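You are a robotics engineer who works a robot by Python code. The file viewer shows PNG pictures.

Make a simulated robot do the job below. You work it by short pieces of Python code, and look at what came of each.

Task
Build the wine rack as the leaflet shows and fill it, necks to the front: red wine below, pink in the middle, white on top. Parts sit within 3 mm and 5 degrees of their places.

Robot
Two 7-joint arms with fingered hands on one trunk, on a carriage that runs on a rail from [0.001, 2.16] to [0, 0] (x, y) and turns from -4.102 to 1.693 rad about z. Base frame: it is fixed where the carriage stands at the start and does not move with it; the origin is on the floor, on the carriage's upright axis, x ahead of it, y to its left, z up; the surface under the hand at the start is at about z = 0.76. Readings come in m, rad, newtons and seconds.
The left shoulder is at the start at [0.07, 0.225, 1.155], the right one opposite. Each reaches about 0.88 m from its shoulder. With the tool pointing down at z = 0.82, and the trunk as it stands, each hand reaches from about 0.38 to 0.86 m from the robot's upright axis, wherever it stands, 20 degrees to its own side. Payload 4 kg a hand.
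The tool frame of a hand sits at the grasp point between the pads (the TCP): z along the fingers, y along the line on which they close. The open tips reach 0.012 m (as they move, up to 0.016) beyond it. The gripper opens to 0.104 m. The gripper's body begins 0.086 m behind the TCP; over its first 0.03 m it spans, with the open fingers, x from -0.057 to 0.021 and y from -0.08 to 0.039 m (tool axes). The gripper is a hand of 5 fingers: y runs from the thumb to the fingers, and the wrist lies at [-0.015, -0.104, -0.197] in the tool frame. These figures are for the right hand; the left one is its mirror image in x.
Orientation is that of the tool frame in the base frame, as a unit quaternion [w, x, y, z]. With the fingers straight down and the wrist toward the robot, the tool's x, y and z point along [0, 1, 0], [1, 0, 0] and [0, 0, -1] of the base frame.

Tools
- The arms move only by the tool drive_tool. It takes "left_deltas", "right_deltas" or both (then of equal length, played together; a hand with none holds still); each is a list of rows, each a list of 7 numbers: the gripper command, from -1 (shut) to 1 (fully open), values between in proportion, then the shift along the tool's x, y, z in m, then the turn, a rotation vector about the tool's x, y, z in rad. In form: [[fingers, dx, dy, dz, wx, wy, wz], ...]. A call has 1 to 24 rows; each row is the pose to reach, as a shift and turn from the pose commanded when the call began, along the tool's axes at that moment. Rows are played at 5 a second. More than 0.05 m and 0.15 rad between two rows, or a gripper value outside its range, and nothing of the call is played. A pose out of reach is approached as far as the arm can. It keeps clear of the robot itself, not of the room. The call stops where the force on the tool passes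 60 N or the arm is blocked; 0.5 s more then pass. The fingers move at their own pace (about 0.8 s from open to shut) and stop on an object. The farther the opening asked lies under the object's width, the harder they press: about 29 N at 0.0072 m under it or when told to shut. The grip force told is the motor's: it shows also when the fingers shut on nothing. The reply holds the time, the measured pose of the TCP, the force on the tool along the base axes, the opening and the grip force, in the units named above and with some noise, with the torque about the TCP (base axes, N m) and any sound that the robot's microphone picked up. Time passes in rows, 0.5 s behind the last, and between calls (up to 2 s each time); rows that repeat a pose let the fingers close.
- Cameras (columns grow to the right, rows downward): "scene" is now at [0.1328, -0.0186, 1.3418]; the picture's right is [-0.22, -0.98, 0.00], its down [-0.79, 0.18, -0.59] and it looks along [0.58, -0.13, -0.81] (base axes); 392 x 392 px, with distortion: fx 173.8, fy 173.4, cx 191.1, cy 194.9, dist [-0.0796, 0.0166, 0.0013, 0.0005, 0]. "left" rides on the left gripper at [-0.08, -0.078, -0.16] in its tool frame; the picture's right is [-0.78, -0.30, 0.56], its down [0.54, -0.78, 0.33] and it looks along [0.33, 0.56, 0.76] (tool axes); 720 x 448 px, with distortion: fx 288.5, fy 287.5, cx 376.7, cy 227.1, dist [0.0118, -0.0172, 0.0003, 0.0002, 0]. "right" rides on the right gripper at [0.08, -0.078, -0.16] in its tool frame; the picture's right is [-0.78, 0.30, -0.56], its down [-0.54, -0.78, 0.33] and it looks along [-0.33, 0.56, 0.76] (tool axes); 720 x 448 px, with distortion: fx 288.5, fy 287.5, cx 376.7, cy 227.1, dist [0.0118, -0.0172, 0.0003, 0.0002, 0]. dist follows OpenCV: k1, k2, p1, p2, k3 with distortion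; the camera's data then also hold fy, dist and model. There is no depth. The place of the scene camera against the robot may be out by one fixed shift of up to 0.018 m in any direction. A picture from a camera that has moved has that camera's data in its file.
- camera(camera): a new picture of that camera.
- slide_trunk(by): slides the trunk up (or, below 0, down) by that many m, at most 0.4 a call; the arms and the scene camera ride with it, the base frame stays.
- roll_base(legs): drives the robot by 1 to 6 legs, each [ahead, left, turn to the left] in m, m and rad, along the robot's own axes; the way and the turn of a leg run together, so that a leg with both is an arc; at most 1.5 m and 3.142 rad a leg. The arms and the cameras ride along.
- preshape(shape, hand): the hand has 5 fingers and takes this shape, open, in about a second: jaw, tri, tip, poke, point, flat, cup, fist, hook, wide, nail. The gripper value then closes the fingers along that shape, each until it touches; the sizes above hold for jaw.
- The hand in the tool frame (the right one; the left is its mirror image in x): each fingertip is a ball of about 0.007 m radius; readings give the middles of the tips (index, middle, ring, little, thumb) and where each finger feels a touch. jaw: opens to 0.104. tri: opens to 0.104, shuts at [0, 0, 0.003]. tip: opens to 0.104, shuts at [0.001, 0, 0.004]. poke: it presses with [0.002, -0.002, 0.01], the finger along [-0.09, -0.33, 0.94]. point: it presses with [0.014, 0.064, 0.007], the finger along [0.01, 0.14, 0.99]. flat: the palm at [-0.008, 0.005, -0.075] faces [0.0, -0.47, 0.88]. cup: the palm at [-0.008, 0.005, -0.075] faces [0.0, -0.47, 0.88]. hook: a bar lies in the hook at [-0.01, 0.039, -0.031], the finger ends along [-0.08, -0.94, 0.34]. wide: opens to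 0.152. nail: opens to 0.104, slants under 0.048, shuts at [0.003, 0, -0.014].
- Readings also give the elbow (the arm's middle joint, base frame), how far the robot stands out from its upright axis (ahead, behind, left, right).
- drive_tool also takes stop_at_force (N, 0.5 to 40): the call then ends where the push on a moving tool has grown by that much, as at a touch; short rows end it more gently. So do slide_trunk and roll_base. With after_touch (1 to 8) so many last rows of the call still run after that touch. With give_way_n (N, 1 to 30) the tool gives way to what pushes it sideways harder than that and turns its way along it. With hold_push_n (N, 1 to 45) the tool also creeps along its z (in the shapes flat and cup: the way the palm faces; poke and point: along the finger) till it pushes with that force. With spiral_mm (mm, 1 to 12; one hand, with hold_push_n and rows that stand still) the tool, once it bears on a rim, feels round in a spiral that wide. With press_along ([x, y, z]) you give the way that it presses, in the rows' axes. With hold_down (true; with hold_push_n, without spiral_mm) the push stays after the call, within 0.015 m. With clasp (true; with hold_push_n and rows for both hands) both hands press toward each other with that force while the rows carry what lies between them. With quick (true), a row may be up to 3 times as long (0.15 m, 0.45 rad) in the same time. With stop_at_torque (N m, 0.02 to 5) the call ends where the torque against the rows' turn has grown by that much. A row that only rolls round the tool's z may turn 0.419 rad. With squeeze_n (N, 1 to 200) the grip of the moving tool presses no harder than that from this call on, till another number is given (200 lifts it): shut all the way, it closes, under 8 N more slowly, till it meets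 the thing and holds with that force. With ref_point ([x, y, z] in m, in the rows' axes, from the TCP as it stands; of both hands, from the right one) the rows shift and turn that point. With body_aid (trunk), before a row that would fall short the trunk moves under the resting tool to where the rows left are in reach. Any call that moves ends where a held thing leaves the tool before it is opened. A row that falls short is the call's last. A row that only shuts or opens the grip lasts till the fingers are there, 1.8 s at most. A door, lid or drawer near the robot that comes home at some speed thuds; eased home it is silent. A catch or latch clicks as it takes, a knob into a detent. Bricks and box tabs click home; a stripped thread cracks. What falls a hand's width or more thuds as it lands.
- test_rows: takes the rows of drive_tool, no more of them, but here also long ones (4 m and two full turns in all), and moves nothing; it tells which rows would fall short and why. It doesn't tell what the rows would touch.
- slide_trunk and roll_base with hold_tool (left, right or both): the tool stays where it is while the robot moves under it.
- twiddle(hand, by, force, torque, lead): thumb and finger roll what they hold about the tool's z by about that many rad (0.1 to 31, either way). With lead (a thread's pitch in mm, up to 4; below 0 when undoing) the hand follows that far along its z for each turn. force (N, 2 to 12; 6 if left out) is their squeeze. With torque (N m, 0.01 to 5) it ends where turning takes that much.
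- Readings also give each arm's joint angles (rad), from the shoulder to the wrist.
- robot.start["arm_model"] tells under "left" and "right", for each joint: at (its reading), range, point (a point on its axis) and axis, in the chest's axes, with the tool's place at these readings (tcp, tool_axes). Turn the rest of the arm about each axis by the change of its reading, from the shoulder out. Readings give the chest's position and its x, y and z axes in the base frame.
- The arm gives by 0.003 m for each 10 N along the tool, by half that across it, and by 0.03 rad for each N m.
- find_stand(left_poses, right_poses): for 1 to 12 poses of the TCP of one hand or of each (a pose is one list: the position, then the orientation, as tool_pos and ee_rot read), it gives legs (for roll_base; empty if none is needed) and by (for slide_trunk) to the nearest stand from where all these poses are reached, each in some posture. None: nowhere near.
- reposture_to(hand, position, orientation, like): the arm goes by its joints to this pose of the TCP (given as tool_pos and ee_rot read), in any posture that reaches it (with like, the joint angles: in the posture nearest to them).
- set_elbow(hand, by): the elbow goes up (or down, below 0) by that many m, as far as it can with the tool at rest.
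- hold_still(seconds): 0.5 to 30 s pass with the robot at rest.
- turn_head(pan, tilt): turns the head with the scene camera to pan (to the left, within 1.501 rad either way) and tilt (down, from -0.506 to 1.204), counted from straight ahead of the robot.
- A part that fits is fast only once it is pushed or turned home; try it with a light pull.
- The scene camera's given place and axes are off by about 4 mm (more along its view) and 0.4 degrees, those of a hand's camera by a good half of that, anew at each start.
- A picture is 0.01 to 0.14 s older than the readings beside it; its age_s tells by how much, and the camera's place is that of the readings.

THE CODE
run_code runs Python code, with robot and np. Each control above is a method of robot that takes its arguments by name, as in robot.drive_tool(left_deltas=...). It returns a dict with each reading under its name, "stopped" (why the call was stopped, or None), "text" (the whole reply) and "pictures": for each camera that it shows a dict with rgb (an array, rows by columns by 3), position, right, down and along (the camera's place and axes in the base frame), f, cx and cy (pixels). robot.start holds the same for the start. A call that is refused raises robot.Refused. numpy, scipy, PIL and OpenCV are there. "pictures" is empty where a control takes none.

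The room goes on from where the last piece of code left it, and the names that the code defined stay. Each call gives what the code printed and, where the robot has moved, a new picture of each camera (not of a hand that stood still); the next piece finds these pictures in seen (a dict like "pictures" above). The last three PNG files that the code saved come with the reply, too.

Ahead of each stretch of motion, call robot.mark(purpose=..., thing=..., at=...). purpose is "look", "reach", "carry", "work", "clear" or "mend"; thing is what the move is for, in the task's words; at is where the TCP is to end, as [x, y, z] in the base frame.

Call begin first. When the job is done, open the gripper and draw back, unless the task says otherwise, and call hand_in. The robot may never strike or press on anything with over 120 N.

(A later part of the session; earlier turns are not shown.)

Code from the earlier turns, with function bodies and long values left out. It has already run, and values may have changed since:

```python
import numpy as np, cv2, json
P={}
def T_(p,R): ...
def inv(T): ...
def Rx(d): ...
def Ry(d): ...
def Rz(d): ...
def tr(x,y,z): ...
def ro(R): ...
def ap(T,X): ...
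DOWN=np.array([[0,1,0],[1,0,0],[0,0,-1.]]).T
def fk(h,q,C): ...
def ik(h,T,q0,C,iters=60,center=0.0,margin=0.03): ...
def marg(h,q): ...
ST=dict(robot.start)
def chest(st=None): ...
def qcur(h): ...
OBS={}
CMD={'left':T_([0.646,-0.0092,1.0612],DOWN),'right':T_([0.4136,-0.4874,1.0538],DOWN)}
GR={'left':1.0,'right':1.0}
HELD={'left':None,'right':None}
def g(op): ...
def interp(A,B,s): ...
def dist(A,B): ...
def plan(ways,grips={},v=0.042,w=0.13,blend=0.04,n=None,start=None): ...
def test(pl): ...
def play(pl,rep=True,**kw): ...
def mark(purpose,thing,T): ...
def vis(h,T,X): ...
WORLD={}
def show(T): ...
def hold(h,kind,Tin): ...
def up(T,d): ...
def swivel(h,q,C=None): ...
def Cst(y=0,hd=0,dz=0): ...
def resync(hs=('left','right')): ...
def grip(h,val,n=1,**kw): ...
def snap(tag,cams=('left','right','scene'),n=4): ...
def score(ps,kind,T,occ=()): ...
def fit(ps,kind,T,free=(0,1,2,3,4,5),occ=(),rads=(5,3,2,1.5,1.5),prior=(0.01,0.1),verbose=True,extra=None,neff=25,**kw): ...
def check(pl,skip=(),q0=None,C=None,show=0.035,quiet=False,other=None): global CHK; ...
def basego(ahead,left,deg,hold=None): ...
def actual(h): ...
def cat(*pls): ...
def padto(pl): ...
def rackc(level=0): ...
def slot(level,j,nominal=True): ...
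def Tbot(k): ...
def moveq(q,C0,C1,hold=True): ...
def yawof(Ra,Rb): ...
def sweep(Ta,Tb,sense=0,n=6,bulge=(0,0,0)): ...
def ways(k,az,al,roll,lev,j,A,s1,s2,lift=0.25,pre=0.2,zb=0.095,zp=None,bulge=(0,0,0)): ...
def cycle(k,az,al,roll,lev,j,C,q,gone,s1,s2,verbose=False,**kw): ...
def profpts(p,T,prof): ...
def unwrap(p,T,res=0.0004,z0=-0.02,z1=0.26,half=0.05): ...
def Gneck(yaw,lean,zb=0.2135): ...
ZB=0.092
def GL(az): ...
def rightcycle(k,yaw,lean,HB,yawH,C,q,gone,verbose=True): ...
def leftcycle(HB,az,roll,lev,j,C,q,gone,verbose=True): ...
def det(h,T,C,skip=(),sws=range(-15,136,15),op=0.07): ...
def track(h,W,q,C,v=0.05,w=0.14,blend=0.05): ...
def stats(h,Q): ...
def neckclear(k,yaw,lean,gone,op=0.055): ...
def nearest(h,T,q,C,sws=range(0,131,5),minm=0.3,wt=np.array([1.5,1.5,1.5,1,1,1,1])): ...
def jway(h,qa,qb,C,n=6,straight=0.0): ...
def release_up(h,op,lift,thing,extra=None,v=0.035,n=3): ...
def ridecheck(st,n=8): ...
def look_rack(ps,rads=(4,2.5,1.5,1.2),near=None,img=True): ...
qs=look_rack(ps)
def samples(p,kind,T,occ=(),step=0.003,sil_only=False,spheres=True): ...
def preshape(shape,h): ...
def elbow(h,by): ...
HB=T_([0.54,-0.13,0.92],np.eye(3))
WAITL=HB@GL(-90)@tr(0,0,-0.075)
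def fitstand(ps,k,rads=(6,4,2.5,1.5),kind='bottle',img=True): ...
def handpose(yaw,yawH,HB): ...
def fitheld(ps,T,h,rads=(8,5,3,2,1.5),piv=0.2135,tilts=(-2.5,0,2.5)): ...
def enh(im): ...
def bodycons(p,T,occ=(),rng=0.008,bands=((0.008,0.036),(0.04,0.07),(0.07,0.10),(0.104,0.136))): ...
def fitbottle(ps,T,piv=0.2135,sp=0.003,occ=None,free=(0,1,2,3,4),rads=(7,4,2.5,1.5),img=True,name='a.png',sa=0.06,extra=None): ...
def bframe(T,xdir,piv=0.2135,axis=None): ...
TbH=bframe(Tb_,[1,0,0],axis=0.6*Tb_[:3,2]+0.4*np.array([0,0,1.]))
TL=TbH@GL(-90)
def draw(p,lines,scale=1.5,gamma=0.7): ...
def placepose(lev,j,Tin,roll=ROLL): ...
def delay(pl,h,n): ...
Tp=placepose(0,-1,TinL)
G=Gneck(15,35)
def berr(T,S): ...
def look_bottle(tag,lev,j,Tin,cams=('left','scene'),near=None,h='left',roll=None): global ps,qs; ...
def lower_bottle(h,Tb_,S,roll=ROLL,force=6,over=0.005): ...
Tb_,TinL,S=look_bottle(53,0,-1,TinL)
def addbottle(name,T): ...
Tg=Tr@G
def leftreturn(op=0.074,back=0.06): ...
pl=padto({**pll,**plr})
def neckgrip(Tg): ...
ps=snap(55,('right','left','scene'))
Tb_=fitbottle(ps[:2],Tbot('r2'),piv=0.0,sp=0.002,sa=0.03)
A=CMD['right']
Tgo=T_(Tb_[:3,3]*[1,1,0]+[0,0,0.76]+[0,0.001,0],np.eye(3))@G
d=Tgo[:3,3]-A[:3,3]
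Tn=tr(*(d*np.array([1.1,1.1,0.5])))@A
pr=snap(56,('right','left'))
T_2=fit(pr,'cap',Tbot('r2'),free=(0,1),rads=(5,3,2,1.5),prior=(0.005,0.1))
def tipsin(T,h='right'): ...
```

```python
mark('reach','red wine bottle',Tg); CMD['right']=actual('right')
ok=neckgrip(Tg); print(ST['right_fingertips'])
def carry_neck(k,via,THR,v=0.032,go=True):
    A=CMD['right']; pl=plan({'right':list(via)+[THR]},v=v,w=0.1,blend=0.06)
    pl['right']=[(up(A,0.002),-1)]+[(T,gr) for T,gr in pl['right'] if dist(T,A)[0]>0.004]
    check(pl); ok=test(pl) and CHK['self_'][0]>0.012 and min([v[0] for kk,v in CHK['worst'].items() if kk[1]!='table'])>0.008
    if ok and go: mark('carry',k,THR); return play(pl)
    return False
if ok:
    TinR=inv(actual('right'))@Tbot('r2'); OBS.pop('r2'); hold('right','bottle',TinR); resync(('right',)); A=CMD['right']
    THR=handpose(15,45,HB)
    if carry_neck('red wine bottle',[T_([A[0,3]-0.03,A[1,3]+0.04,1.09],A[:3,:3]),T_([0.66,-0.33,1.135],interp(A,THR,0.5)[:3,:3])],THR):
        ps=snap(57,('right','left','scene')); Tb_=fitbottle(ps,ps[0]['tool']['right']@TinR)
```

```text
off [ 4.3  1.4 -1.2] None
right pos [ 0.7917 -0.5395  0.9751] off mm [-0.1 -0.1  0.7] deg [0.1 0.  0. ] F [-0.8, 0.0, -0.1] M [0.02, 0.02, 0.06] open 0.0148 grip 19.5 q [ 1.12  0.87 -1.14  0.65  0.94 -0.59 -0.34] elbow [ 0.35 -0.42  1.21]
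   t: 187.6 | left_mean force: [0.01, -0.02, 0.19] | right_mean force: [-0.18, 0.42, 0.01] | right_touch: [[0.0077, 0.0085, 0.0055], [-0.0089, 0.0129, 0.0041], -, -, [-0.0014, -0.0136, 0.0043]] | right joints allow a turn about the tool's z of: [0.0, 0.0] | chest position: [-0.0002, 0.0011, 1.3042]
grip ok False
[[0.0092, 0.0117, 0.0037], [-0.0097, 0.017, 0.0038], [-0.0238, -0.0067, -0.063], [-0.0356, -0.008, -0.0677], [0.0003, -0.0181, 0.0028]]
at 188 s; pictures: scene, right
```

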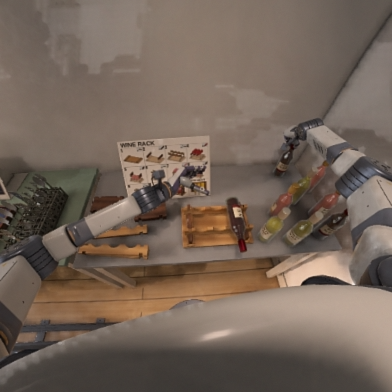

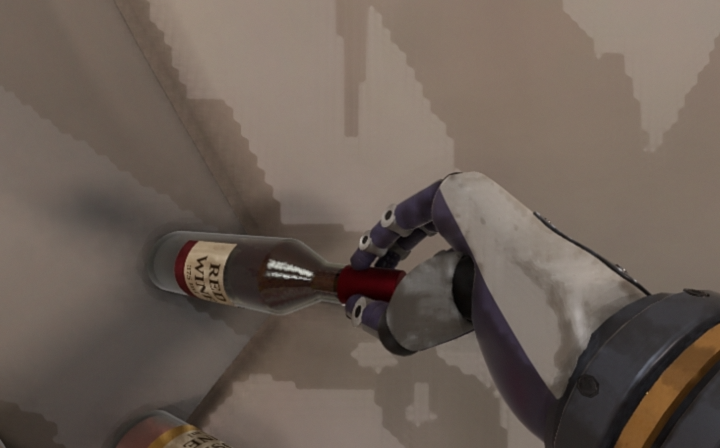

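```python
def capcentre(h='right'):
    A=actual(h); tp=ap(A,np.array(ST[h+'_fingertips'])[[0,1,4]])[:,:2]
    c=np.linalg.solve(2*(tp[1:]-tp[0]),(tp[1:]**2).sum(1)-(tp[0]**2).sum()); m=((tp[0]+tp[1])/2+tp[2])/2
    return c,m,np.linalg.norm(tp[0]-c)
c_,m_,R_=capcentre(); print(c_.round(4),m_.round(4),R_, Tbot('r2')[:2,3])
mark('mend','red wine bottle',Tg); A=actual('right'); CMD['right']=A
d=np.r_[0.5*(c_+Tbot('r2')[:2,3])-m_,0]*0.75; print(d.round(4))
play({'right':[(A,g(0.04)),(A,g(0.04)),(tr(*d)@A,g(0.04))]},rep=False)
pr=snap(58,('right','left')); T_2=fit(pr,'cap',Tbot('r2'),free=(0,1),rads=(5,3,2,1.5),prior=(0.005,0.1)); print(show(T_2)); OBS['r2']=('bottle',T_2)
print('pinch centre in bottle frame',tipsin(T_2),ST['right_tool_pos'])
```

```text
[ 0.7922 -0.5466] [ 0.7899 -0.5413] 0.018183259884243498 [ 0.7917 -0.5444]
[ 0.0016 -0.0031  0.    ]
 fit cap n [67, 100] med 0.38 moved [ 0.5 -1. ] sd [0.09 0.09]
[ 0.7922 -0.5454  0.76  ] yaw 90.00
pinch centre in bottle frame [  0.8   0.5 212.4] [0.7931, -0.543, 0.976]
at 189 s; pictures: scene, right
```

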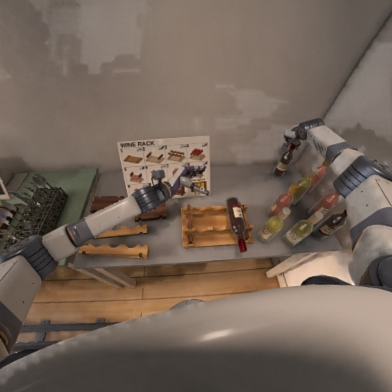

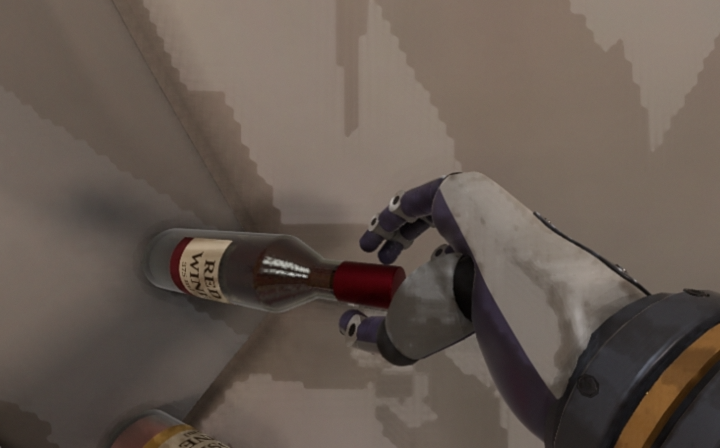

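```python
def neckgrip(Tg):
    grip('right',-1,n=2,squeeze_n=28); tc=ST['right_touch'] or [None]*5; c_,m_,R_=capcentre(); print('cap off the pinch centre mm',((c_-m_)*1e3).round(1),'R',round(R_*1e3,1))
    ok=ST['right_grip_force']>17 and all(tc[i] is not None for i in(0,1,4)) and ST['right_opening']>0.012 and np.linalg.norm(c_-m_)<0.0042; print('grip ok',ok); return ok
mark('reach','red wine bottle',Tg); CMD['right']=actual('right')
ok=neckgrip(Tg); print(ST['right_fingertips'])
if ok:
    TinR=inv(actual('right'))@Tbot('r2'); OBS.pop('r2'); hold('right','bottle',TinR); resync(('right',)); A=CMD['right']
    THR=handpose(15,45,HB)
    if carry_neck('red wine bottle',[T_([A[0,3]-0.03,A[1,3]+0.04,1.09],A[:3,:3]),T_([0.66,-0.33,1.135],interp(A,THR,0.5)[:3,:3])],THR):
        ps=snap(59,('right','left','scene')); Tb_=fitbottle(ps,ps[0]['tool']['right']@TinR)
```

```text
right pos [ 0.7928 -0.5429  0.9759] off mm [-0.2  0.2  0.9] deg [-0.   0.   0.1] F [-1.2, -1.1, 0.0] M [0.02, 0.04, 0.0] open 0.0193 grip 21.0 q [ 1.12  0.85 -1.14  0.62  0.96 -0.58 -0.37] elbow [ 0.35 -0.42  1.21]
   t: 190.9 | left_mean force: [-0.09, -0.2, -0.05] | right_mean force: [-0.13, -0.03, 0.14] | right_touch: [[0.0079, 0.0106, 0.0045], [-0.0067, 0.012, 0.003], -, -, [-0.0007, -0.0147, 0.0036]] | right joints allow a turn about the tool's z of: [0.0, 0.0] | chest position: [-0.0003, 0.0011, 1.3042]
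cap off the pinch centre mm [ 0.9 -0.4] R 18.1
grip ok True
[[0.0085, 0.0159, 0.0044], [-0.0101, 0.0159, 0.0038], [-0.0256, -0.0072, -0.0597], [-0.0365, -0.0079, -0.0661], [0.0001, -0.0186, 0.0031]]
rows 21 self (0.045, 'finger0.0', 'held', 20)
  right margin 0.20 err 0.0001 0.000 q [ 1.23  0.95 -1.18  2.32  0.67 -1.54  0.4 ] sw 77 elbow [ 0.35 -0.44  1.24]
  near: [('r', 'table', -0.009, 'held', 0), ('r', 's0R', 0.027, 'held', 17)]
  test: every row is in reach
right pos [ 0.5405 -0.1272  1.1318] off mm [ 1.3  0.6 -3. ] deg [-0.2 -0.1  0.1] F [-0.5, -0.4, -6.6] M [0.02, 0.0, 0.01] open 0.0159 grip 28.0 q [ 1.23  0.95 -1.18  2.32  0.67 -1.54  0.4 ] elbow [ 0.35 -0.44  1.24]
   t: 195.6 | right_touch: [[0.0064, 0.0106, 0.005], [-0.0066, 0.0123, 0.0025], -, -, [-0.0011, -0.0135, 0.0029]] | right joints allow a turn about the tool's z of: [0.698, -3.84] | chest position: [0.0018, 0.0034, 1.3015]
 fit cap n [51, 56, 16] med 0.42 moved [-0.4  0.8  0.   0.2  0.1] sd [0.43 0.62 0.05 0.17 0.12]
 body [(22, 5.4, -0.8), (55, 6.1, 0.9), (85, 3.9, 1.5), (120, 5.1, -0.1), (61, 3.7, 0.2), (85, 4.1, -0.5), (120, 4.3, -0.0)]
 pivot moved mm [-1.1  0.3 -0.9] axis [0.03  0.015 0.999] was [-0.     0.003  1.   ]
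at 196 s; pictures: scene, right, a.png
```

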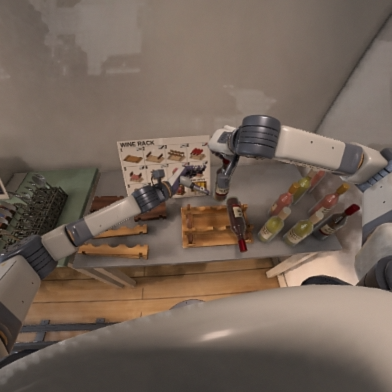

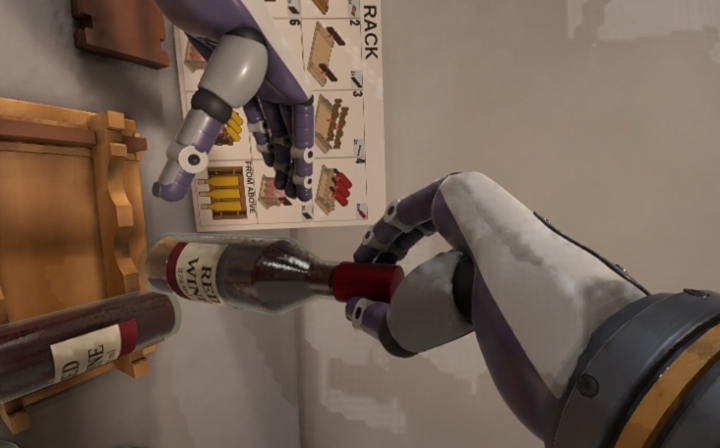

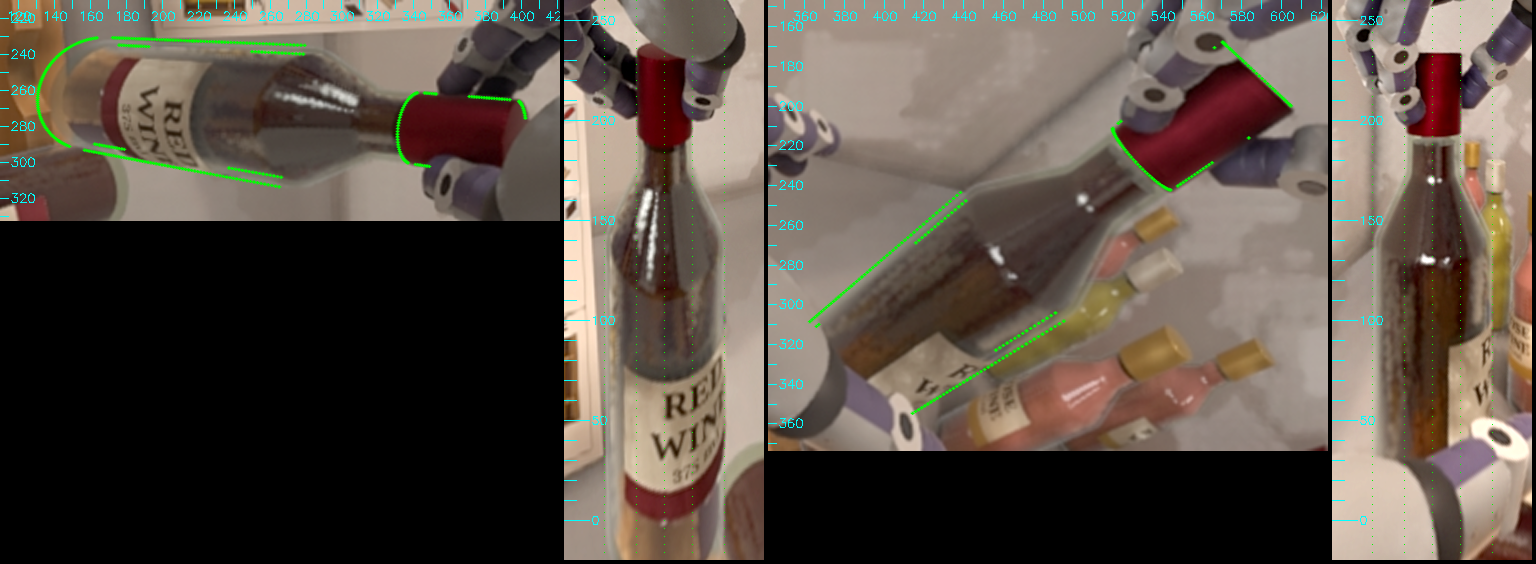

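```python
def left_take(Tb_,thing):
    global TbH,TL
    TbH=bframe(Tb_,[1,0,0],axis=0.7*Tb_[:3,2]+0.3*np.array([0,0,1.])); TL=TbH@GL(-90); resync(); hold('right','bottle',inv(CMD['right'])@TbH)
    pl=plan({'left':TL},v=0.022); check(pl)
    if not test(pl): return False
    mark('reach',thing,TL)
    if not play(pl,rep=False): return False
    o=(inv(TL)@actual('left'))[:3,3]; print('off',(o*1e3).round(1),ST['left_touch'])
    if o[2]<-0.004 or o[2]>0.008: print('depth off'); return False
    grip('left',-1,n=2,squeeze_n=29); tc=ST['left_touch'] or [None]*5
    ok=ST['left_grip_force']>22 and all(tc[i] is not None for i in(0,1,4)) and ST['left_opening']>0.042; print('left ok',ok); return ok
ok=left_take(Tb_,'red wine bottle')
Rc=rackc(0); X=ap(Rc,np.array([[dx,dy,0.035] for dx in(-0.16,-0.05,0.073) for dy in(-0.074,0,0.074)])); res=[]
for x in(0.42,0.48,0.54):
  for y in(-0.28,-0.34,-0.4):
    for yaw in(0,25,50):
      for lean in(0,15,30):
        T=T_([x,y,1.09],Rz(yaw)@Rx(-lean)@DOWN); d,uv=vis('right',T,X); q,ep,er,_=ik('right',T,qcur('right'),chest(),iters=40)
        if ep<0.001: res.append((int((d>3).sum()),round(float(marg('right',q).min()),2),x,y,yaw,lean))
res.sort(key=lambda r:(-r[0],-r[1])); print(res[:20])
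```

```text
rows 6 self (0.016, 'thumb.3', 'held', 5)
  left margin 0.62 err 0.0001 0.000 q [ 0.75  0.22 -1.3   1.52  0.25 -0.24  1.98] sw 55 elbow [0.26 0.33 1.06]
  near: []
  test: every row is in reach
off [0.9 0.5 1.1] None
left pos [ 0.538  -0.1364  1.005 ] off mm [ 0.7 -1.1 -2.3] deg [ 0.4 -0.6 -0.1] F [-2.0, -1.4, -0.2] M [0.02, -0.22, -0.08] open 0.0541 grip 29.2 q [ 0.76  0.22 -1.31  1.51  0.21 -0.23  2.  ] elbow [0.26 0.33 1.06]
   t: 200.7 | left_mean force: [-0.02, -0.23, -0.13] | left_touch: [[-0.0051, 0.0326, 0.0025], [0.0116, 0.0341, 0.0037], [0.0285, 0.034, -0.0002], -, [0.0003, -0.0255, 0.0026]] | right_mean force: [0.28, -0.05, -6.61] | right_touch: [[0.0096, 0.0122, 0.0045], [-0.0069, 0.0108, 0.0032], -, -, [0.0018, -0.0141, 0.004]] | left joints allow a turn about the tool's z of: [1.745, -2.793] | chest position: [0.0003, 0.0022, 1.3042]
left ok True
[(9, 0.84, 0.54, -0.4, 50, 0), (9, 0.7, 0.54, -0.34, 50, 0), (9, 0.65, 0.48, -0.4, 50, 0), (9, 0.6, 0.54, -0.28, 50, 0), (9, 0.51, 0.48, -0.34, 50, 0), (9, 0.48, 0.42, -0.4, 50, 0), (9, 0.4, 0.48, -0.28, 50, 0), (9, 0.33, 0.42, -0.34, 50, 0), (9, 0.32, 0.42, -0.4, 25, 0), (9, 0.32, 0.48, -0.34, 50, 15), (9, 0.22, 0.48, -0.28, 50, 15), (9, 0.21, 0.42, -0.28, 50, 0), (9, 0.18, 0.42, -0.34, 25, 0), (9, 0.16, 0.42, -0.34, 50, 15), (9, 0.06, 0.42, -0.28, 25, 0), (9, 0.04, 0.42, -0.28, 50, 15), (8, 0.45, 0.48, -0.4, 50, 15), (8, 0.3, 0.42, -0.4, 50, 15), (8, 0.24, 0.48, -0.28, 25, 0), (8, 0.14, 0.48, -0.28, 0, 0)]
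at 201 s; pictures: scene, left
```

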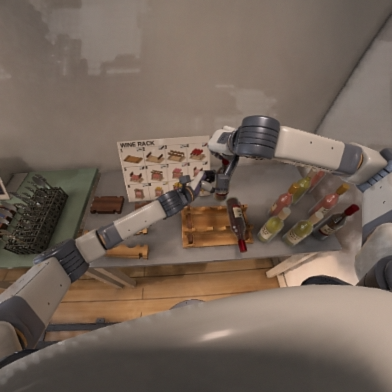

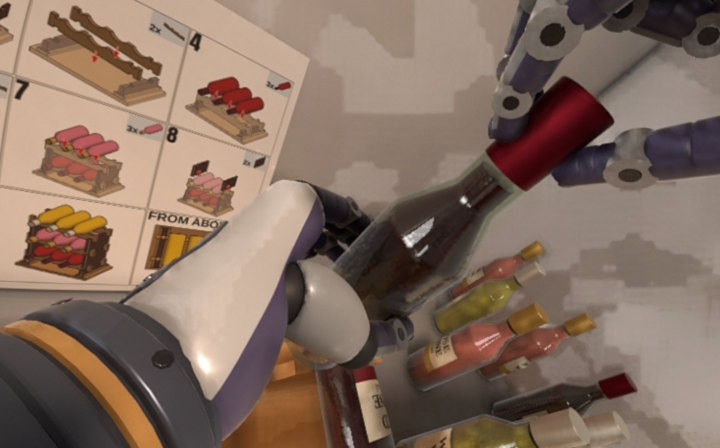

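```python
def lay_plan(lev,j,rightways,ropen=0.058,hi=0.085,nd=5):
    global TinL,Tp
    resync(); TinL=inv(GL(0)); hold('left','bottle',TinL); Tp=placepose(lev,j,TinL)
    plr=release_up('right',ropen,0.045,'',extra=rightways,v=0.038)
    pll=delay(plan({'left':[up(Tp,hi),up(Tp,0.025)]},v=0.035,w=0.12,blend=0.05),'left',nd)
    pl=padto({**pll,**plr}); check(pl); return pl
VIEWR=T_([0.50,-0.36,1.09],Rz(45)@Rx(-8)@DOWN)
pl=lay_plan(0,0,[tr(0,-0.08,0.045)@actual('right'),VIEWR])
if test(pl):
    mark('carry','red wine bottle',Tp); play(pl)
    Tb_,TinL,S=look_bottle(60,0,0,TinL,cams=('left','right','scene'))
```

```text
rows 23 self (0.009, 'held', 'thumb.0', 3)
  left margin 0.60 err 0.0001 0.000 q [ 0.67  0.2  -1.36  1.24 -0.57  0.47  1.01] sw 57 elbow [0.24 0.31 1.04]
  right margin 0.18 err 0.0001 0.000 q [ 1.05  1.75 -1.17  2.04  1.72 -0.78 -0.43] sw 98 elbow [ 0.12 -0.55  1.33]
  near: [('l', 'railF0', 0.009, 'held', 22), ('l', 'railB0', 0.01, 'held', 22), ('l', 's0R', 0.017, 'held', 22)]
  test: every row is in reach
left pos [ 0.4674 -0.127   0.8763] off mm [-0.3  2.3 -0.3] deg [-0.1  0.3 -0.1] F [0.3, -0.3, -0.6] M [-0.01, -0.01, -0.01] open 0.0543 grip 28.7 q [ 0.67  0.2  -1.37  1.24 -0.55  0.48  1.  ] elbow [0.23 0.32 1.04]
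right pos [ 0.4986 -0.3606  1.0941] off mm [-1.4 -0.6  4.1] deg [ 0.2 -0.3 -0.2] F [-0.4, 0.4, 0.8] M [0.01, -0.01, -0.01] open 0.0583 grip 0.1 q [ 1.12  1.76 -1.23  2.05  1.72 -0.79 -0.42] elbow [ 0.12 -0.55  1.33]
   t: 207.4 | left_touch: [[-0.0052, 0.0322, 0.0021], [0.0117, 0.0333, 0.0032], [0.0282, 0.0321, 0.0013], -, [-0.0005, -0.0256, 0.0018]] | left joints allow a turn about the tool's z of: [4.189, -1.745] | right joints allow a turn about the tool's z of: [2.793, -2.967] | chest position: [0.0002, 0.0022, 1.3047]
l/base 200 0.50 | l/lowR 20 0.26 | l/railB0 82 0.19 | l/railF0 106 0.20 | r/base 378 0.62 | r/lowL 45 0.19 | r/lowR 170 0.21 | r/railB0 108 0.39 | r/railF0 138 0.30 | s/base 313 0.32 | s/lowL 43 0.26 | s/lowR 70 0.37 | s/railB0 46 0.11 | s/railF0 155 0.24
 cams [[0.0, 0.0, 0.0], [0.5, 0.5, 0.6], [-0.4, -1.7, -1.9]]
base [ 0.4872 -0.127   0.76  ] yaw 90.12
 fit cap n [58, 68, 99] med 0.57 moved [-0.3 -0.1 -0.  -0.   0.1] sd [0.62 0.6  0.04 0.16 0.17]
 body [(120, 6.1, -0.2), (22, 4.7, 1.1), (124, 6.6, 0.4)]
 pivot moved mm [ 0.9 -4.9  0.7] axis [-0.998  0.057  0.013] was [-1.     0.01   0.005]
bottle - slot at back rail [ 0.1 -6.2 23.7] front rail [ 0.3 -0.8 25. ]
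 in hand moved [ 3.   3.9 -0.9] [ 1.6 -2.2 -0. ]
at 207 s; pictures: scene, right, left, a.png
```

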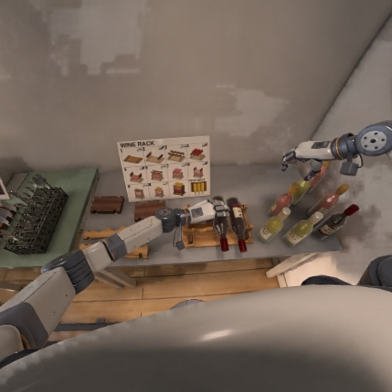

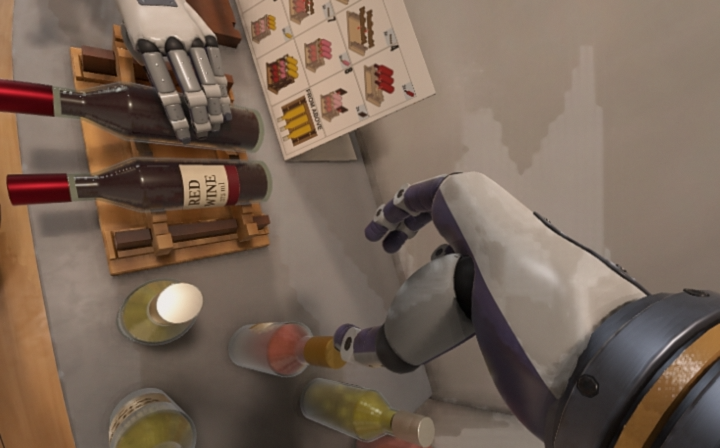

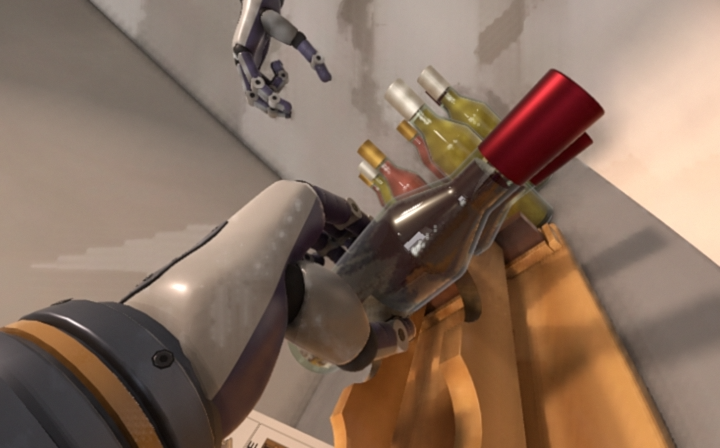

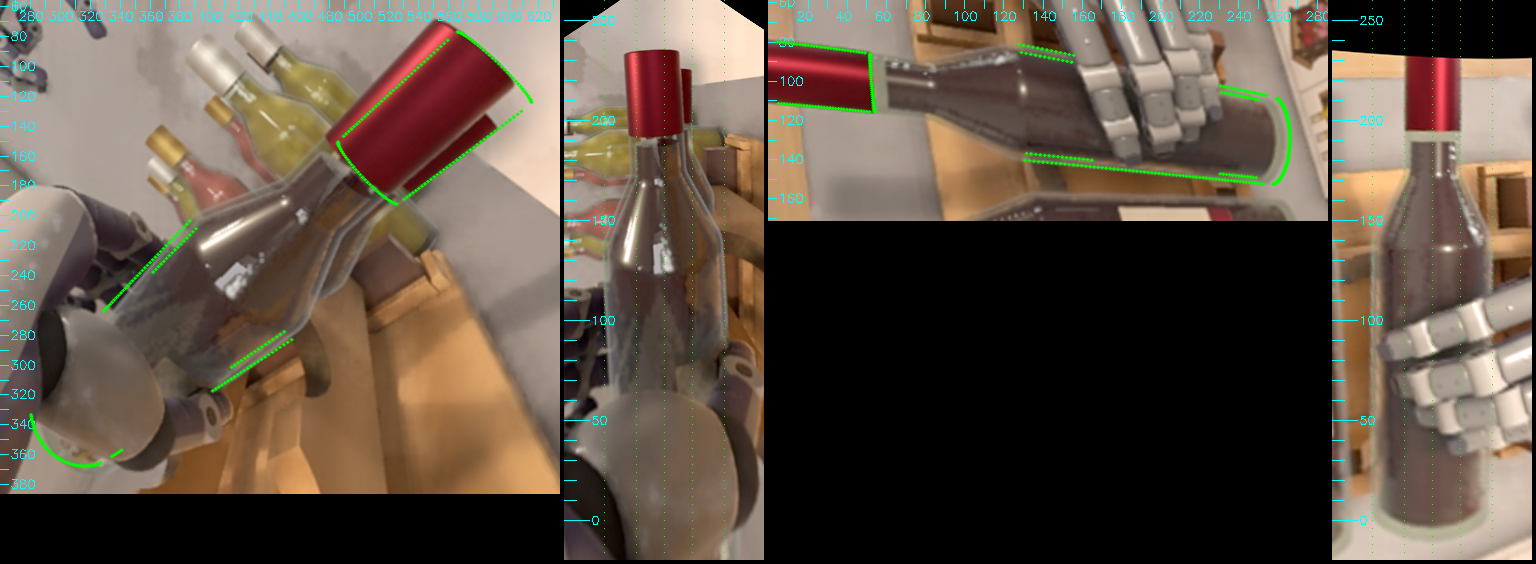

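```python
_fitbottle=fitbottle
def fitbottle(ps,T,piv=0.2135,sp=0.003,occ=None,sa=0.06,**kw):
    occ_=list(WORLD.values()) if occ is None else occ; hp=[p for p in ps if p['cam']!='scene']; Ts=T
    if abs(piv-0.2135)>0.05:
        out=[]; Pv=tr(0,0,piv); ex=lambda Tq:(ap(Tq,[0,0,piv])-ap(T,[0,0,piv]))/sp
        for a in(-4,-2,0,2,4):
            for b in(-4,-2,0,2,4):
                try:
                    Tq=fit(hp,'cap',T@Pv@ro(Rx(a)@Ry(b))@inv(Pv),free=(0,1,2,3,4),rads=(6,3,1.5),occ=occ_,prior=(0.01,0.1),extra=ex,verbose=False); out.append((score(hp,'cap',Tq,occ_),Tq))
                except Exception: pass
        out.sort(key=lambda o:-o[0]); print(' cap scores',[round(float(o[0]),2) for o in out[:8]]); Tq=out[0][1]
        # same pivot as the prior, aimed at the cap that was found
        p0=ap(T,[0,0,piv]); z=ap(Tq,[0,0,0.214])-p0; z/=np.linalg.norm(z); Ts=bframe(T,T[:3,0],piv=piv,axis=z); kw.setdefault('rads',(4,2.5,1.5))
    return _fitbottle(ps,Ts,piv=piv,sp=sp,occ=occ,sa=sa,**kw)
A=ps[0]['tool']['left']; T=A@inv(GL(0))
Tb_=fitbottle(qs,T,piv=ZB,sp=0.002,sa=0.1); S=slot(0,0,False); berr(Tb_,S); Tb_=bframe(Tb_,T[:3,0],piv=ZB); TinL=inv(A)@Tb_
T0_=fitbottle([qs[1],qs[2]],slot(0,-1,False),piv=ZB,sp=0.002,sa=0.01,name='b.png'); berr(T0_,slot(0,-1,False))
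```

```text
cap scores [0.69, 0.69, 0.68, 0.68, 0.58, 0.55, 0.55, 0.54]
 fit cap n [87, 68, 99] med 0.19 moved [-0.6 -0.1 -0.  -0.   0.2] sd [0.67 0.56 0.04 0.15 0.18]
 body [(94, 5.7, -0.8), (120, 6.3, 0.3), (22, 5.2, 2.1), (125, 6.7, -1.0)]
 pivot moved mm [ 0.6 -6.1 -1.2] axis [-0.997  0.045  0.07 ] was [-0.998 -0.005  0.061]
bottle - slot at back rail [-0.3 -6.6 17.9] front rail [ 0.  -2.4 24.9]
 cap scores [0.91, 0.91, 0.91, 0.91, 0.91, 0.91, 0.91, 0.91]
 fit cap n [98, 99] med 0.20 moved [ 0.   0.1 -0.   0.  -0. ] sd [1.54 0.74 0.08 0.2  0.4 ]
 body [(22, 3.7, 0.1), (55, 4.5, -0.5), (85, 4.7, -0.3), (120, 5.0, -0.7)]
 pivot moved mm [ 1.   1.  -1.6] axis [-1.    -0.007  0.031] was [-0.999 -0.007  0.04 ]
bottle - slot at back rail [ 1.   1.7 -3.8] front rail [ 1.   0.7 -0.7]
at 207 s; pictures: a.png, b.png
```

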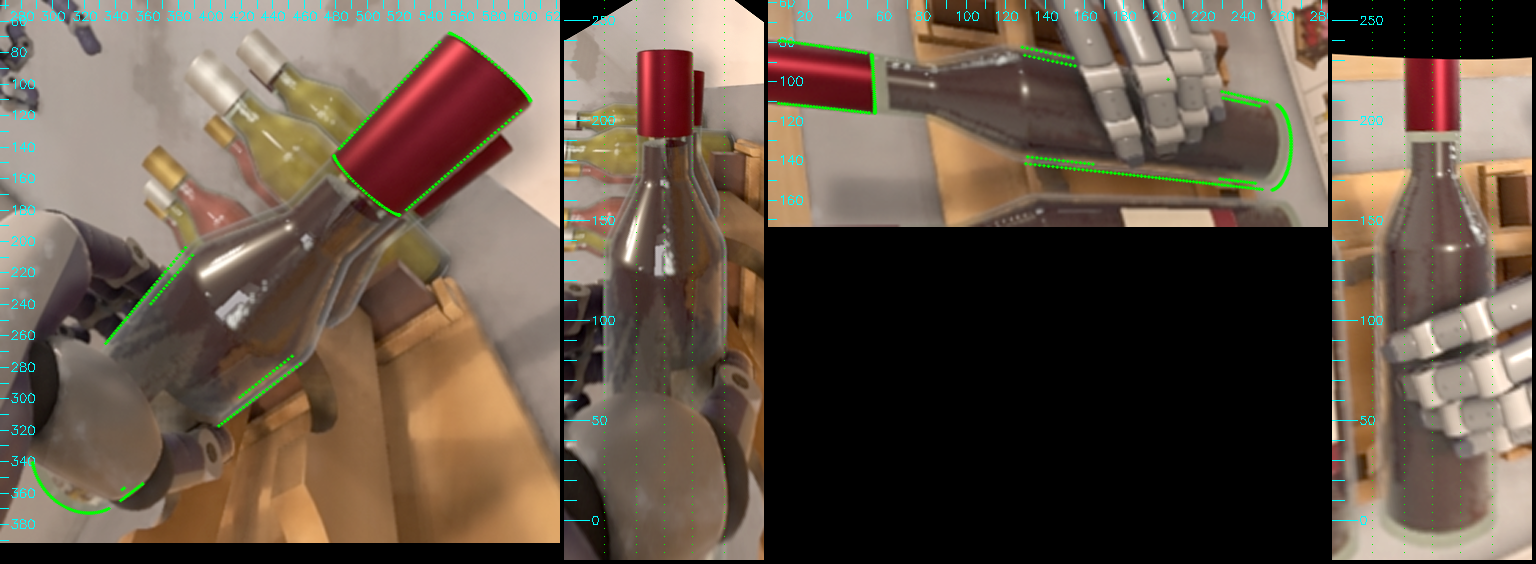

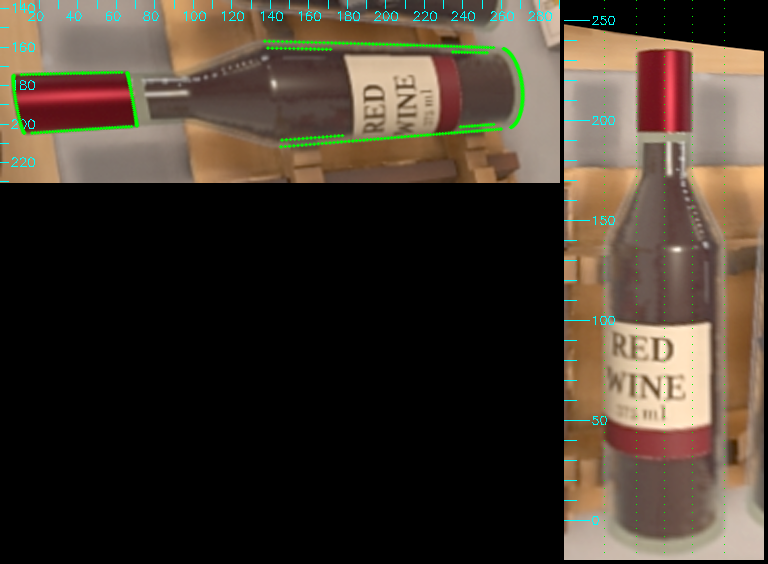

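```python
Tb_c=bframe(tr(0,0.001,0)@Tb_,Tb_[:3,0],piv=ZB,axis=Tb_[:3,2]+[0,-0.012,-0.005]); TinL=inv(ps[0]['tool']['left'])@Tb_c
T3=lower_bottle('left',Tb_c,S)
Tb_,TinL,S=look_bottle(61,0,0,TinL,cams=('left','right','scene'))
```

```text
stopped: True | down mm 23.5 of 22.8 dF [-0.5 -0.3  2.5]
left pos [ 0.4672 -0.1245  0.8522] off mm [-0.2  0.8 -0.2] deg [-0.  -0.1  0.1] F [-0.2, -0.6, 1.9] M [-0.01, -0.02, 0.0] open 0.0547 grip 28.9 q [ 0.59  0.18 -1.3   1.17 -0.56  0.52  0.86] elbow [0.22 0.3  1.03]
   t: 211.0 | left_touch: [[-0.0067, 0.0324, 0.0011], [0.0118, 0.0345, 0.0021], [0.027, 0.033, -0.0004], -, [-0.0005, -0.0246, 0.0023]] | left joints allow a turn about the tool's z of: [3.84, -1.396] | chest position: [-0.0002, 0.0022, 1.3039] | stopped in row 11 (left hand): the force on the tool changed by as much as was asked; the commanded pose now lies on the row's line, as far along as the tool got
l/base 206 0.61 | l/lowR 12 0.25 | l/railB0 48 0.12 | l/railF0 82 0.27 | r/base 472 0.51 | r/lowL 72 0.19 | r/lowR 167 0.22 | r/railB0 101 0.34 | r/railF0 111 0.29 | s/base 314 0.38 | s/lowL 51 0.21 | s/lowR 71 0.34 | s/railB0 77 0.28 | s/railF0 139 0.40
 cams [[0.0, 0.0, 0.0], [0.1, 0.7, 1.0], [-0.0, -1.2, -0.7]]
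base [ 0.4875 -0.127   0.76  ] yaw 90.08
 cap scores [0.62, 0.61, 0.59, 0.58, 0.55, 0.55, 0.55, 0.55]
 fit cap n [63, 71, 99] med 0.30 moved [-0.9 -0.4 -0.  -0.1  0.2] sd [0.68 0.62 0.03 0.17 0.18]
 body [(22, 5.0, 2.7), (125, 5.4, 0.3)]
 pivot moved mm [-0.1  0.9  1.6] axis [-1.    -0.009 -0.002] was [-1.    -0.001  0.011]
bottle - slot at back rail [-0.7  2.4  0.5] front rail [-0.7  1.   0.2]
 in hand moved [-1.8  0.5  0.1] [-0.4  0.7 -0. ]
at 211 s; pictures: scene, left, a.png
```

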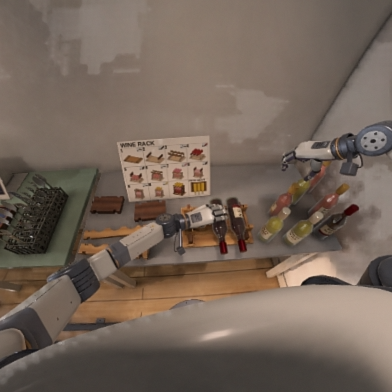

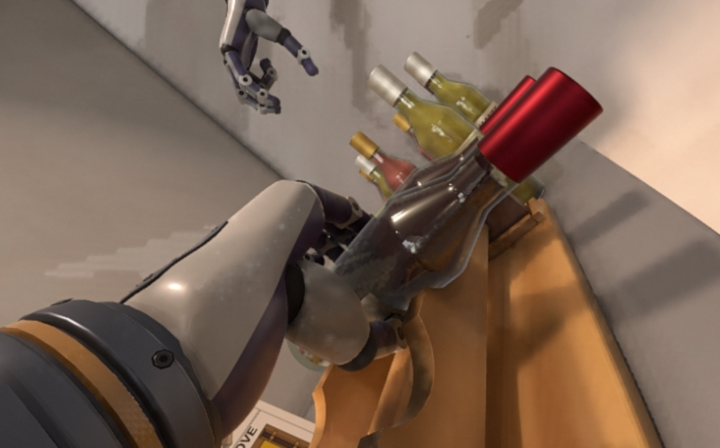

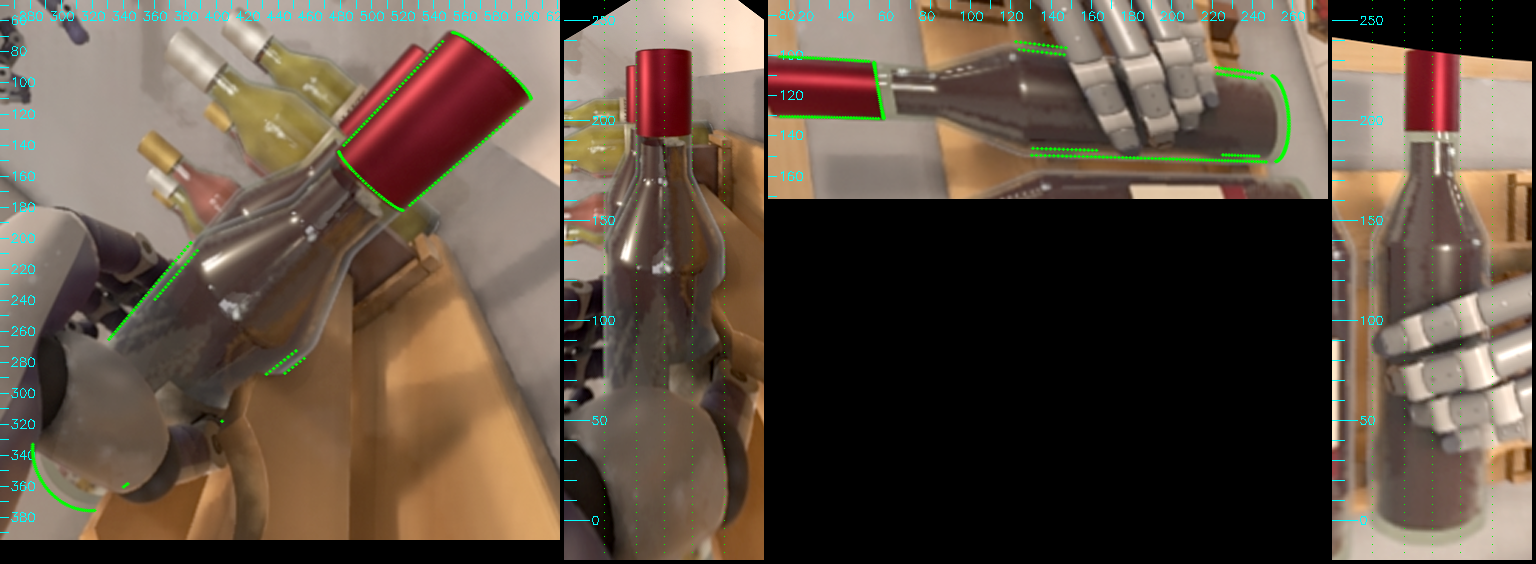

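```python
addbottle('s0M',slot(0,0,False)); addbottle('s0R',slot(0,-1,False))
pp=[P[t] for t in('right60','right61','left45','scene45','scene61','left51','right45','right54')]
for k in('p3','w3','p1','p2','r3','w2','w1'):
    T=fit(pp,'cap',Tbot(k),free=(0,1),rads=(4,2.5,1.5),occ=list(WORLD.values()),prior=(0.004,0.1),verbose=False); print(k,show(T)); OBS[k]=('bottle',T)
for y in(0.08,0.11,0.14):
    C=Cst(y,0,0.15); qr=qcur('right'); print('stand',y,fk('right',qr,C)[0][:3,3].round(3))
    for yaw,lean in((-20,30),(-5,30),(10,30)):
        G=Gneck(yaw,lean); T=Tbot('r3')@G; A=fk('right',qr,C)[0]
        Qa,e1=track('right',[A,up(T,0.09),T],qr,C); TH_=HB@ro(Rz(50-yaw))@G
        Qb,e2=track('right',[T,up(T,0.255),up(tr(-0.03,-0.15,0)@TH_,0.095),TH_],Qa[-1],C)
        el=min(fk('right',q,C)[1][3][1] for q in np.vstack([Qa,Qb]))
        print('  ',yaw,lean,round(neckclear('r3',yaw,lean,()),3),Qa[-1].round(1),np.round(stats('right',Qa),2),Qb[-1].round(1),np.round(stats('right',Qb),2),'sw',round(swivel('right',Qb[-1])),round(max(e1,e2),3),'elbow y',round(el,2))
```

```text
p3 [ 0.6679 -0.661   0.76  ] yaw 90.00
w3 [ 0.5999 -0.5455  0.76  ] yaw 90.00
p1 [ 0.5196 -0.4212  0.76  ] yaw 90.00
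p2 [ 0.5041 -0.6328  0.76  ] yaw 90.00
r3 [ 0.4059 -0.6102  0.76  ] yaw 90.00
w2 [ 0.3852 -0.4518  0.76  ] yaw 90.00
w1 [ 0.4113 -0.3377  0.76  ] yaw 90.00
stand 0.08 [ 0.435 -0.354  1.094]
   -20 30 0.032 [ 1.   1.7 -1.5  1.7  0.6 -0.8  0.8] [0.46 0.16 3.72] [ 1.2  1.  -1.1  2.2  0.9 -1.3  0.1] [0.31 0.15 6.12] sw 75 0.0 elbow y -0.49
   -5 30 0.035 [ 1.   1.7 -1.6  1.7  0.6 -0.5  0.6] [0.46 0.18 3.48] [ 1.1  1.  -1.   2.2  0.9 -1.3  0.1] [0.31 0.15 6.19] sw 73 0.0 elbow y -0.49
   10 30 0.041 [ 1.1  1.8 -1.7  1.6  0.9 -0.3  0.1] [0.46 0.19 3.14] [ 1.   1.  -0.9  2.2  0.9 -1.3  0. ] [0.31 0.16 6.6 ] sw 70 0.0 elbow y -0.49
stand 0.11 [ 0.435 -0.324  1.094]
   -20 30 0.032 [ 1.   1.7 -1.5  1.6  0.6 -0.7  0.8] [0.46 0.16 3.68] [ 1.2  1.1 -1.1  2.2  1.  -1.2  0. ] [0.32 0.15 6.17] sw 77 0.0 elbow y -0.46
   -5 30 0.035 [ 1.   1.7 -1.6  1.6  0.7 -0.5  0.5] [0.46 0.17 3.46] [ 1.1  1.1 -1.   2.2  0.9 -1.2  0. ] [0.32 0.15 6.13] sw 75 0.0 elbow y -0.46
   10 30 0.041 [ 1.   1.8 -1.6  1.5  1.2 -0.2 -0.2] [0.46 0.12 2.74] [ 1.1  1.1 -1.   2.2  0.9 -1.2 -0. ] [0.32 0.15 5.89] sw 74 0.0 elbow y -0.46
stand 0.14 [ 0.435 -0.294  1.094]
   -20 30 0.032 [ 1.   1.6 -1.5  1.5  0.7 -0.7  0.7] [0.46 0.15 3.63] [ 1.2  1.2 -1.1  2.2  1.  -1.1 -0. ] [0.34 0.16 6.24] sw 79 0.0 elbow y -0.43
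   -5 30 0.035 [ 1.   1.7 -1.6  1.5  0.8 -0.4  0.4] [0.46 0.16 3.36] [ 1.1  1.2 -1.   2.2  1.  -1.1 -0.1] [0.34 0.15 5.99] sw 78 0.0 elbow y -0.43
   10 30 0.041 [ 1.   1.7 -1.6  1.4  1.6 -0.2 -0.6] [0.46 0.13 2.31] [ 1.1  1.2 -1.   2.2  1.  -1.1 -0.1] [0.34 0.15 5.05] sw 78 0.0 elbow y -0.43
at 211 s; pictures: none, as the robot has not moved
```

```python
C1=Cst(0.12,0,0.15); C0=chest(); Mv=C1@inv(T_(C0[:3,3]*[1,1,0]+[0,0,1.305],Rz(np.degrees(ST['robot x, y, heading'][2]))))
def leftreturn(goal,op=0.074,back=0.06,gfin=1.0,via=()):
    resync(('left',)); HELD['left']=None; A=CMD['left']; GR['left']=g(op); W=[A@tr(0,0,-back)]+list(via)+[goal]
    return cat({'left':[(A,g(op))]*3},plan({'left':W},grips={'left':[g(op)]+[gfin]*(len(W)-1)},v=0.035,w=0.135,blend=0.03))
pl=leftreturn(inv(Mv)@WAITL); check(pl)
if test(pl):
    mark('clear','red wine bottle',inv(Mv)@WAITL); play(pl)
    if ridecheck((0.12,0,0.15))>0.03:
        mark('reach','red wine bottle',up(Tbot('r3')@Gneck(-5,30),0.05)); basego(0,0.12,-np.degrees(ST['robot x, y, heading'][2]))
        ps=snap(62,('right','left','scene')); qs=look_rack(ps)
        print(np.round(inv(WAITL)@CMD['left'],3))
```

```text
rows 20 self (0.213, 'thumb.0', 'finger0.1', 19)
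  left margin 0.58 err 0.0001 0.000 q [ 0.62  0.24 -1.09  1.62  0.21 -0.39  1.86] sw 44 elbow [0.23 0.33 1.04]
  near: [('l', 's0M', 0.002, 'finger0.0', 3), ('l', 'railF0', 0.005, 'thumb.2', 0), ('l', 's0R', 0.01, 'finger0.0', 0), ('l', 'base', 0.03, 'thumb.0', 0)]
  test: every row is in reach
left pos [ 0.5629 -0.0954  1.0337] off mm [ 1.3 -1.2  2.3] deg [ 0.2 -0.   0.3] F [-0.7, -0.5, 0.0] M [-0.04, 0.02, 0.02] open 0.1011 grip 0.1 q [ 0.61  0.22 -1.07  1.62  0.22 -0.4   1.83] elbow [0.22 0.32 1.03]
   t: 216.7 | left joints allow a turn about the tool's z of: [5.76, -2.793] | chest position: [-0.0, 0.0022, 1.304]
ride [('r', 'wally', 0.079, 'upper'), ('r', 'w1', 0.088, 'thumb.0'), ('r', 'p1', 0.098, 'thumb.0'), ('r', 'w2', 0.124, 'thumb.0')]
base None [-0.0017, 0.1233, -0.002]
r/base 564 0.48 | r/lowL 177 0.26 | r/lowR 85 0.17 | r/railB0 169 0.26 | r/railF0 179 0.32 | l/railB0 40 0.32 | s/base 437 0.37 | s/lowL 106 0.30 | s/lowR 11 0.12 | s/railB0 137 0.32 | s/railF0 159 0.22
 cams [[0.0, 0.0, 0.0], [-0.8, 0.1, 0.4], [-0.5, -0.2, -1.5]]
base [ 0.4861 -0.1233  0.76  ] yaw 90.02
[[ 1.    -0.001  0.001 -0.003]
 [ 0.001  1.     0.001 -0.   ]
 [-0.001 -0.001  1.     0.001]
 [ 0.     0.     0.     1.   ]]
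at 218 s; pictures: scene, right, left, a.png
```

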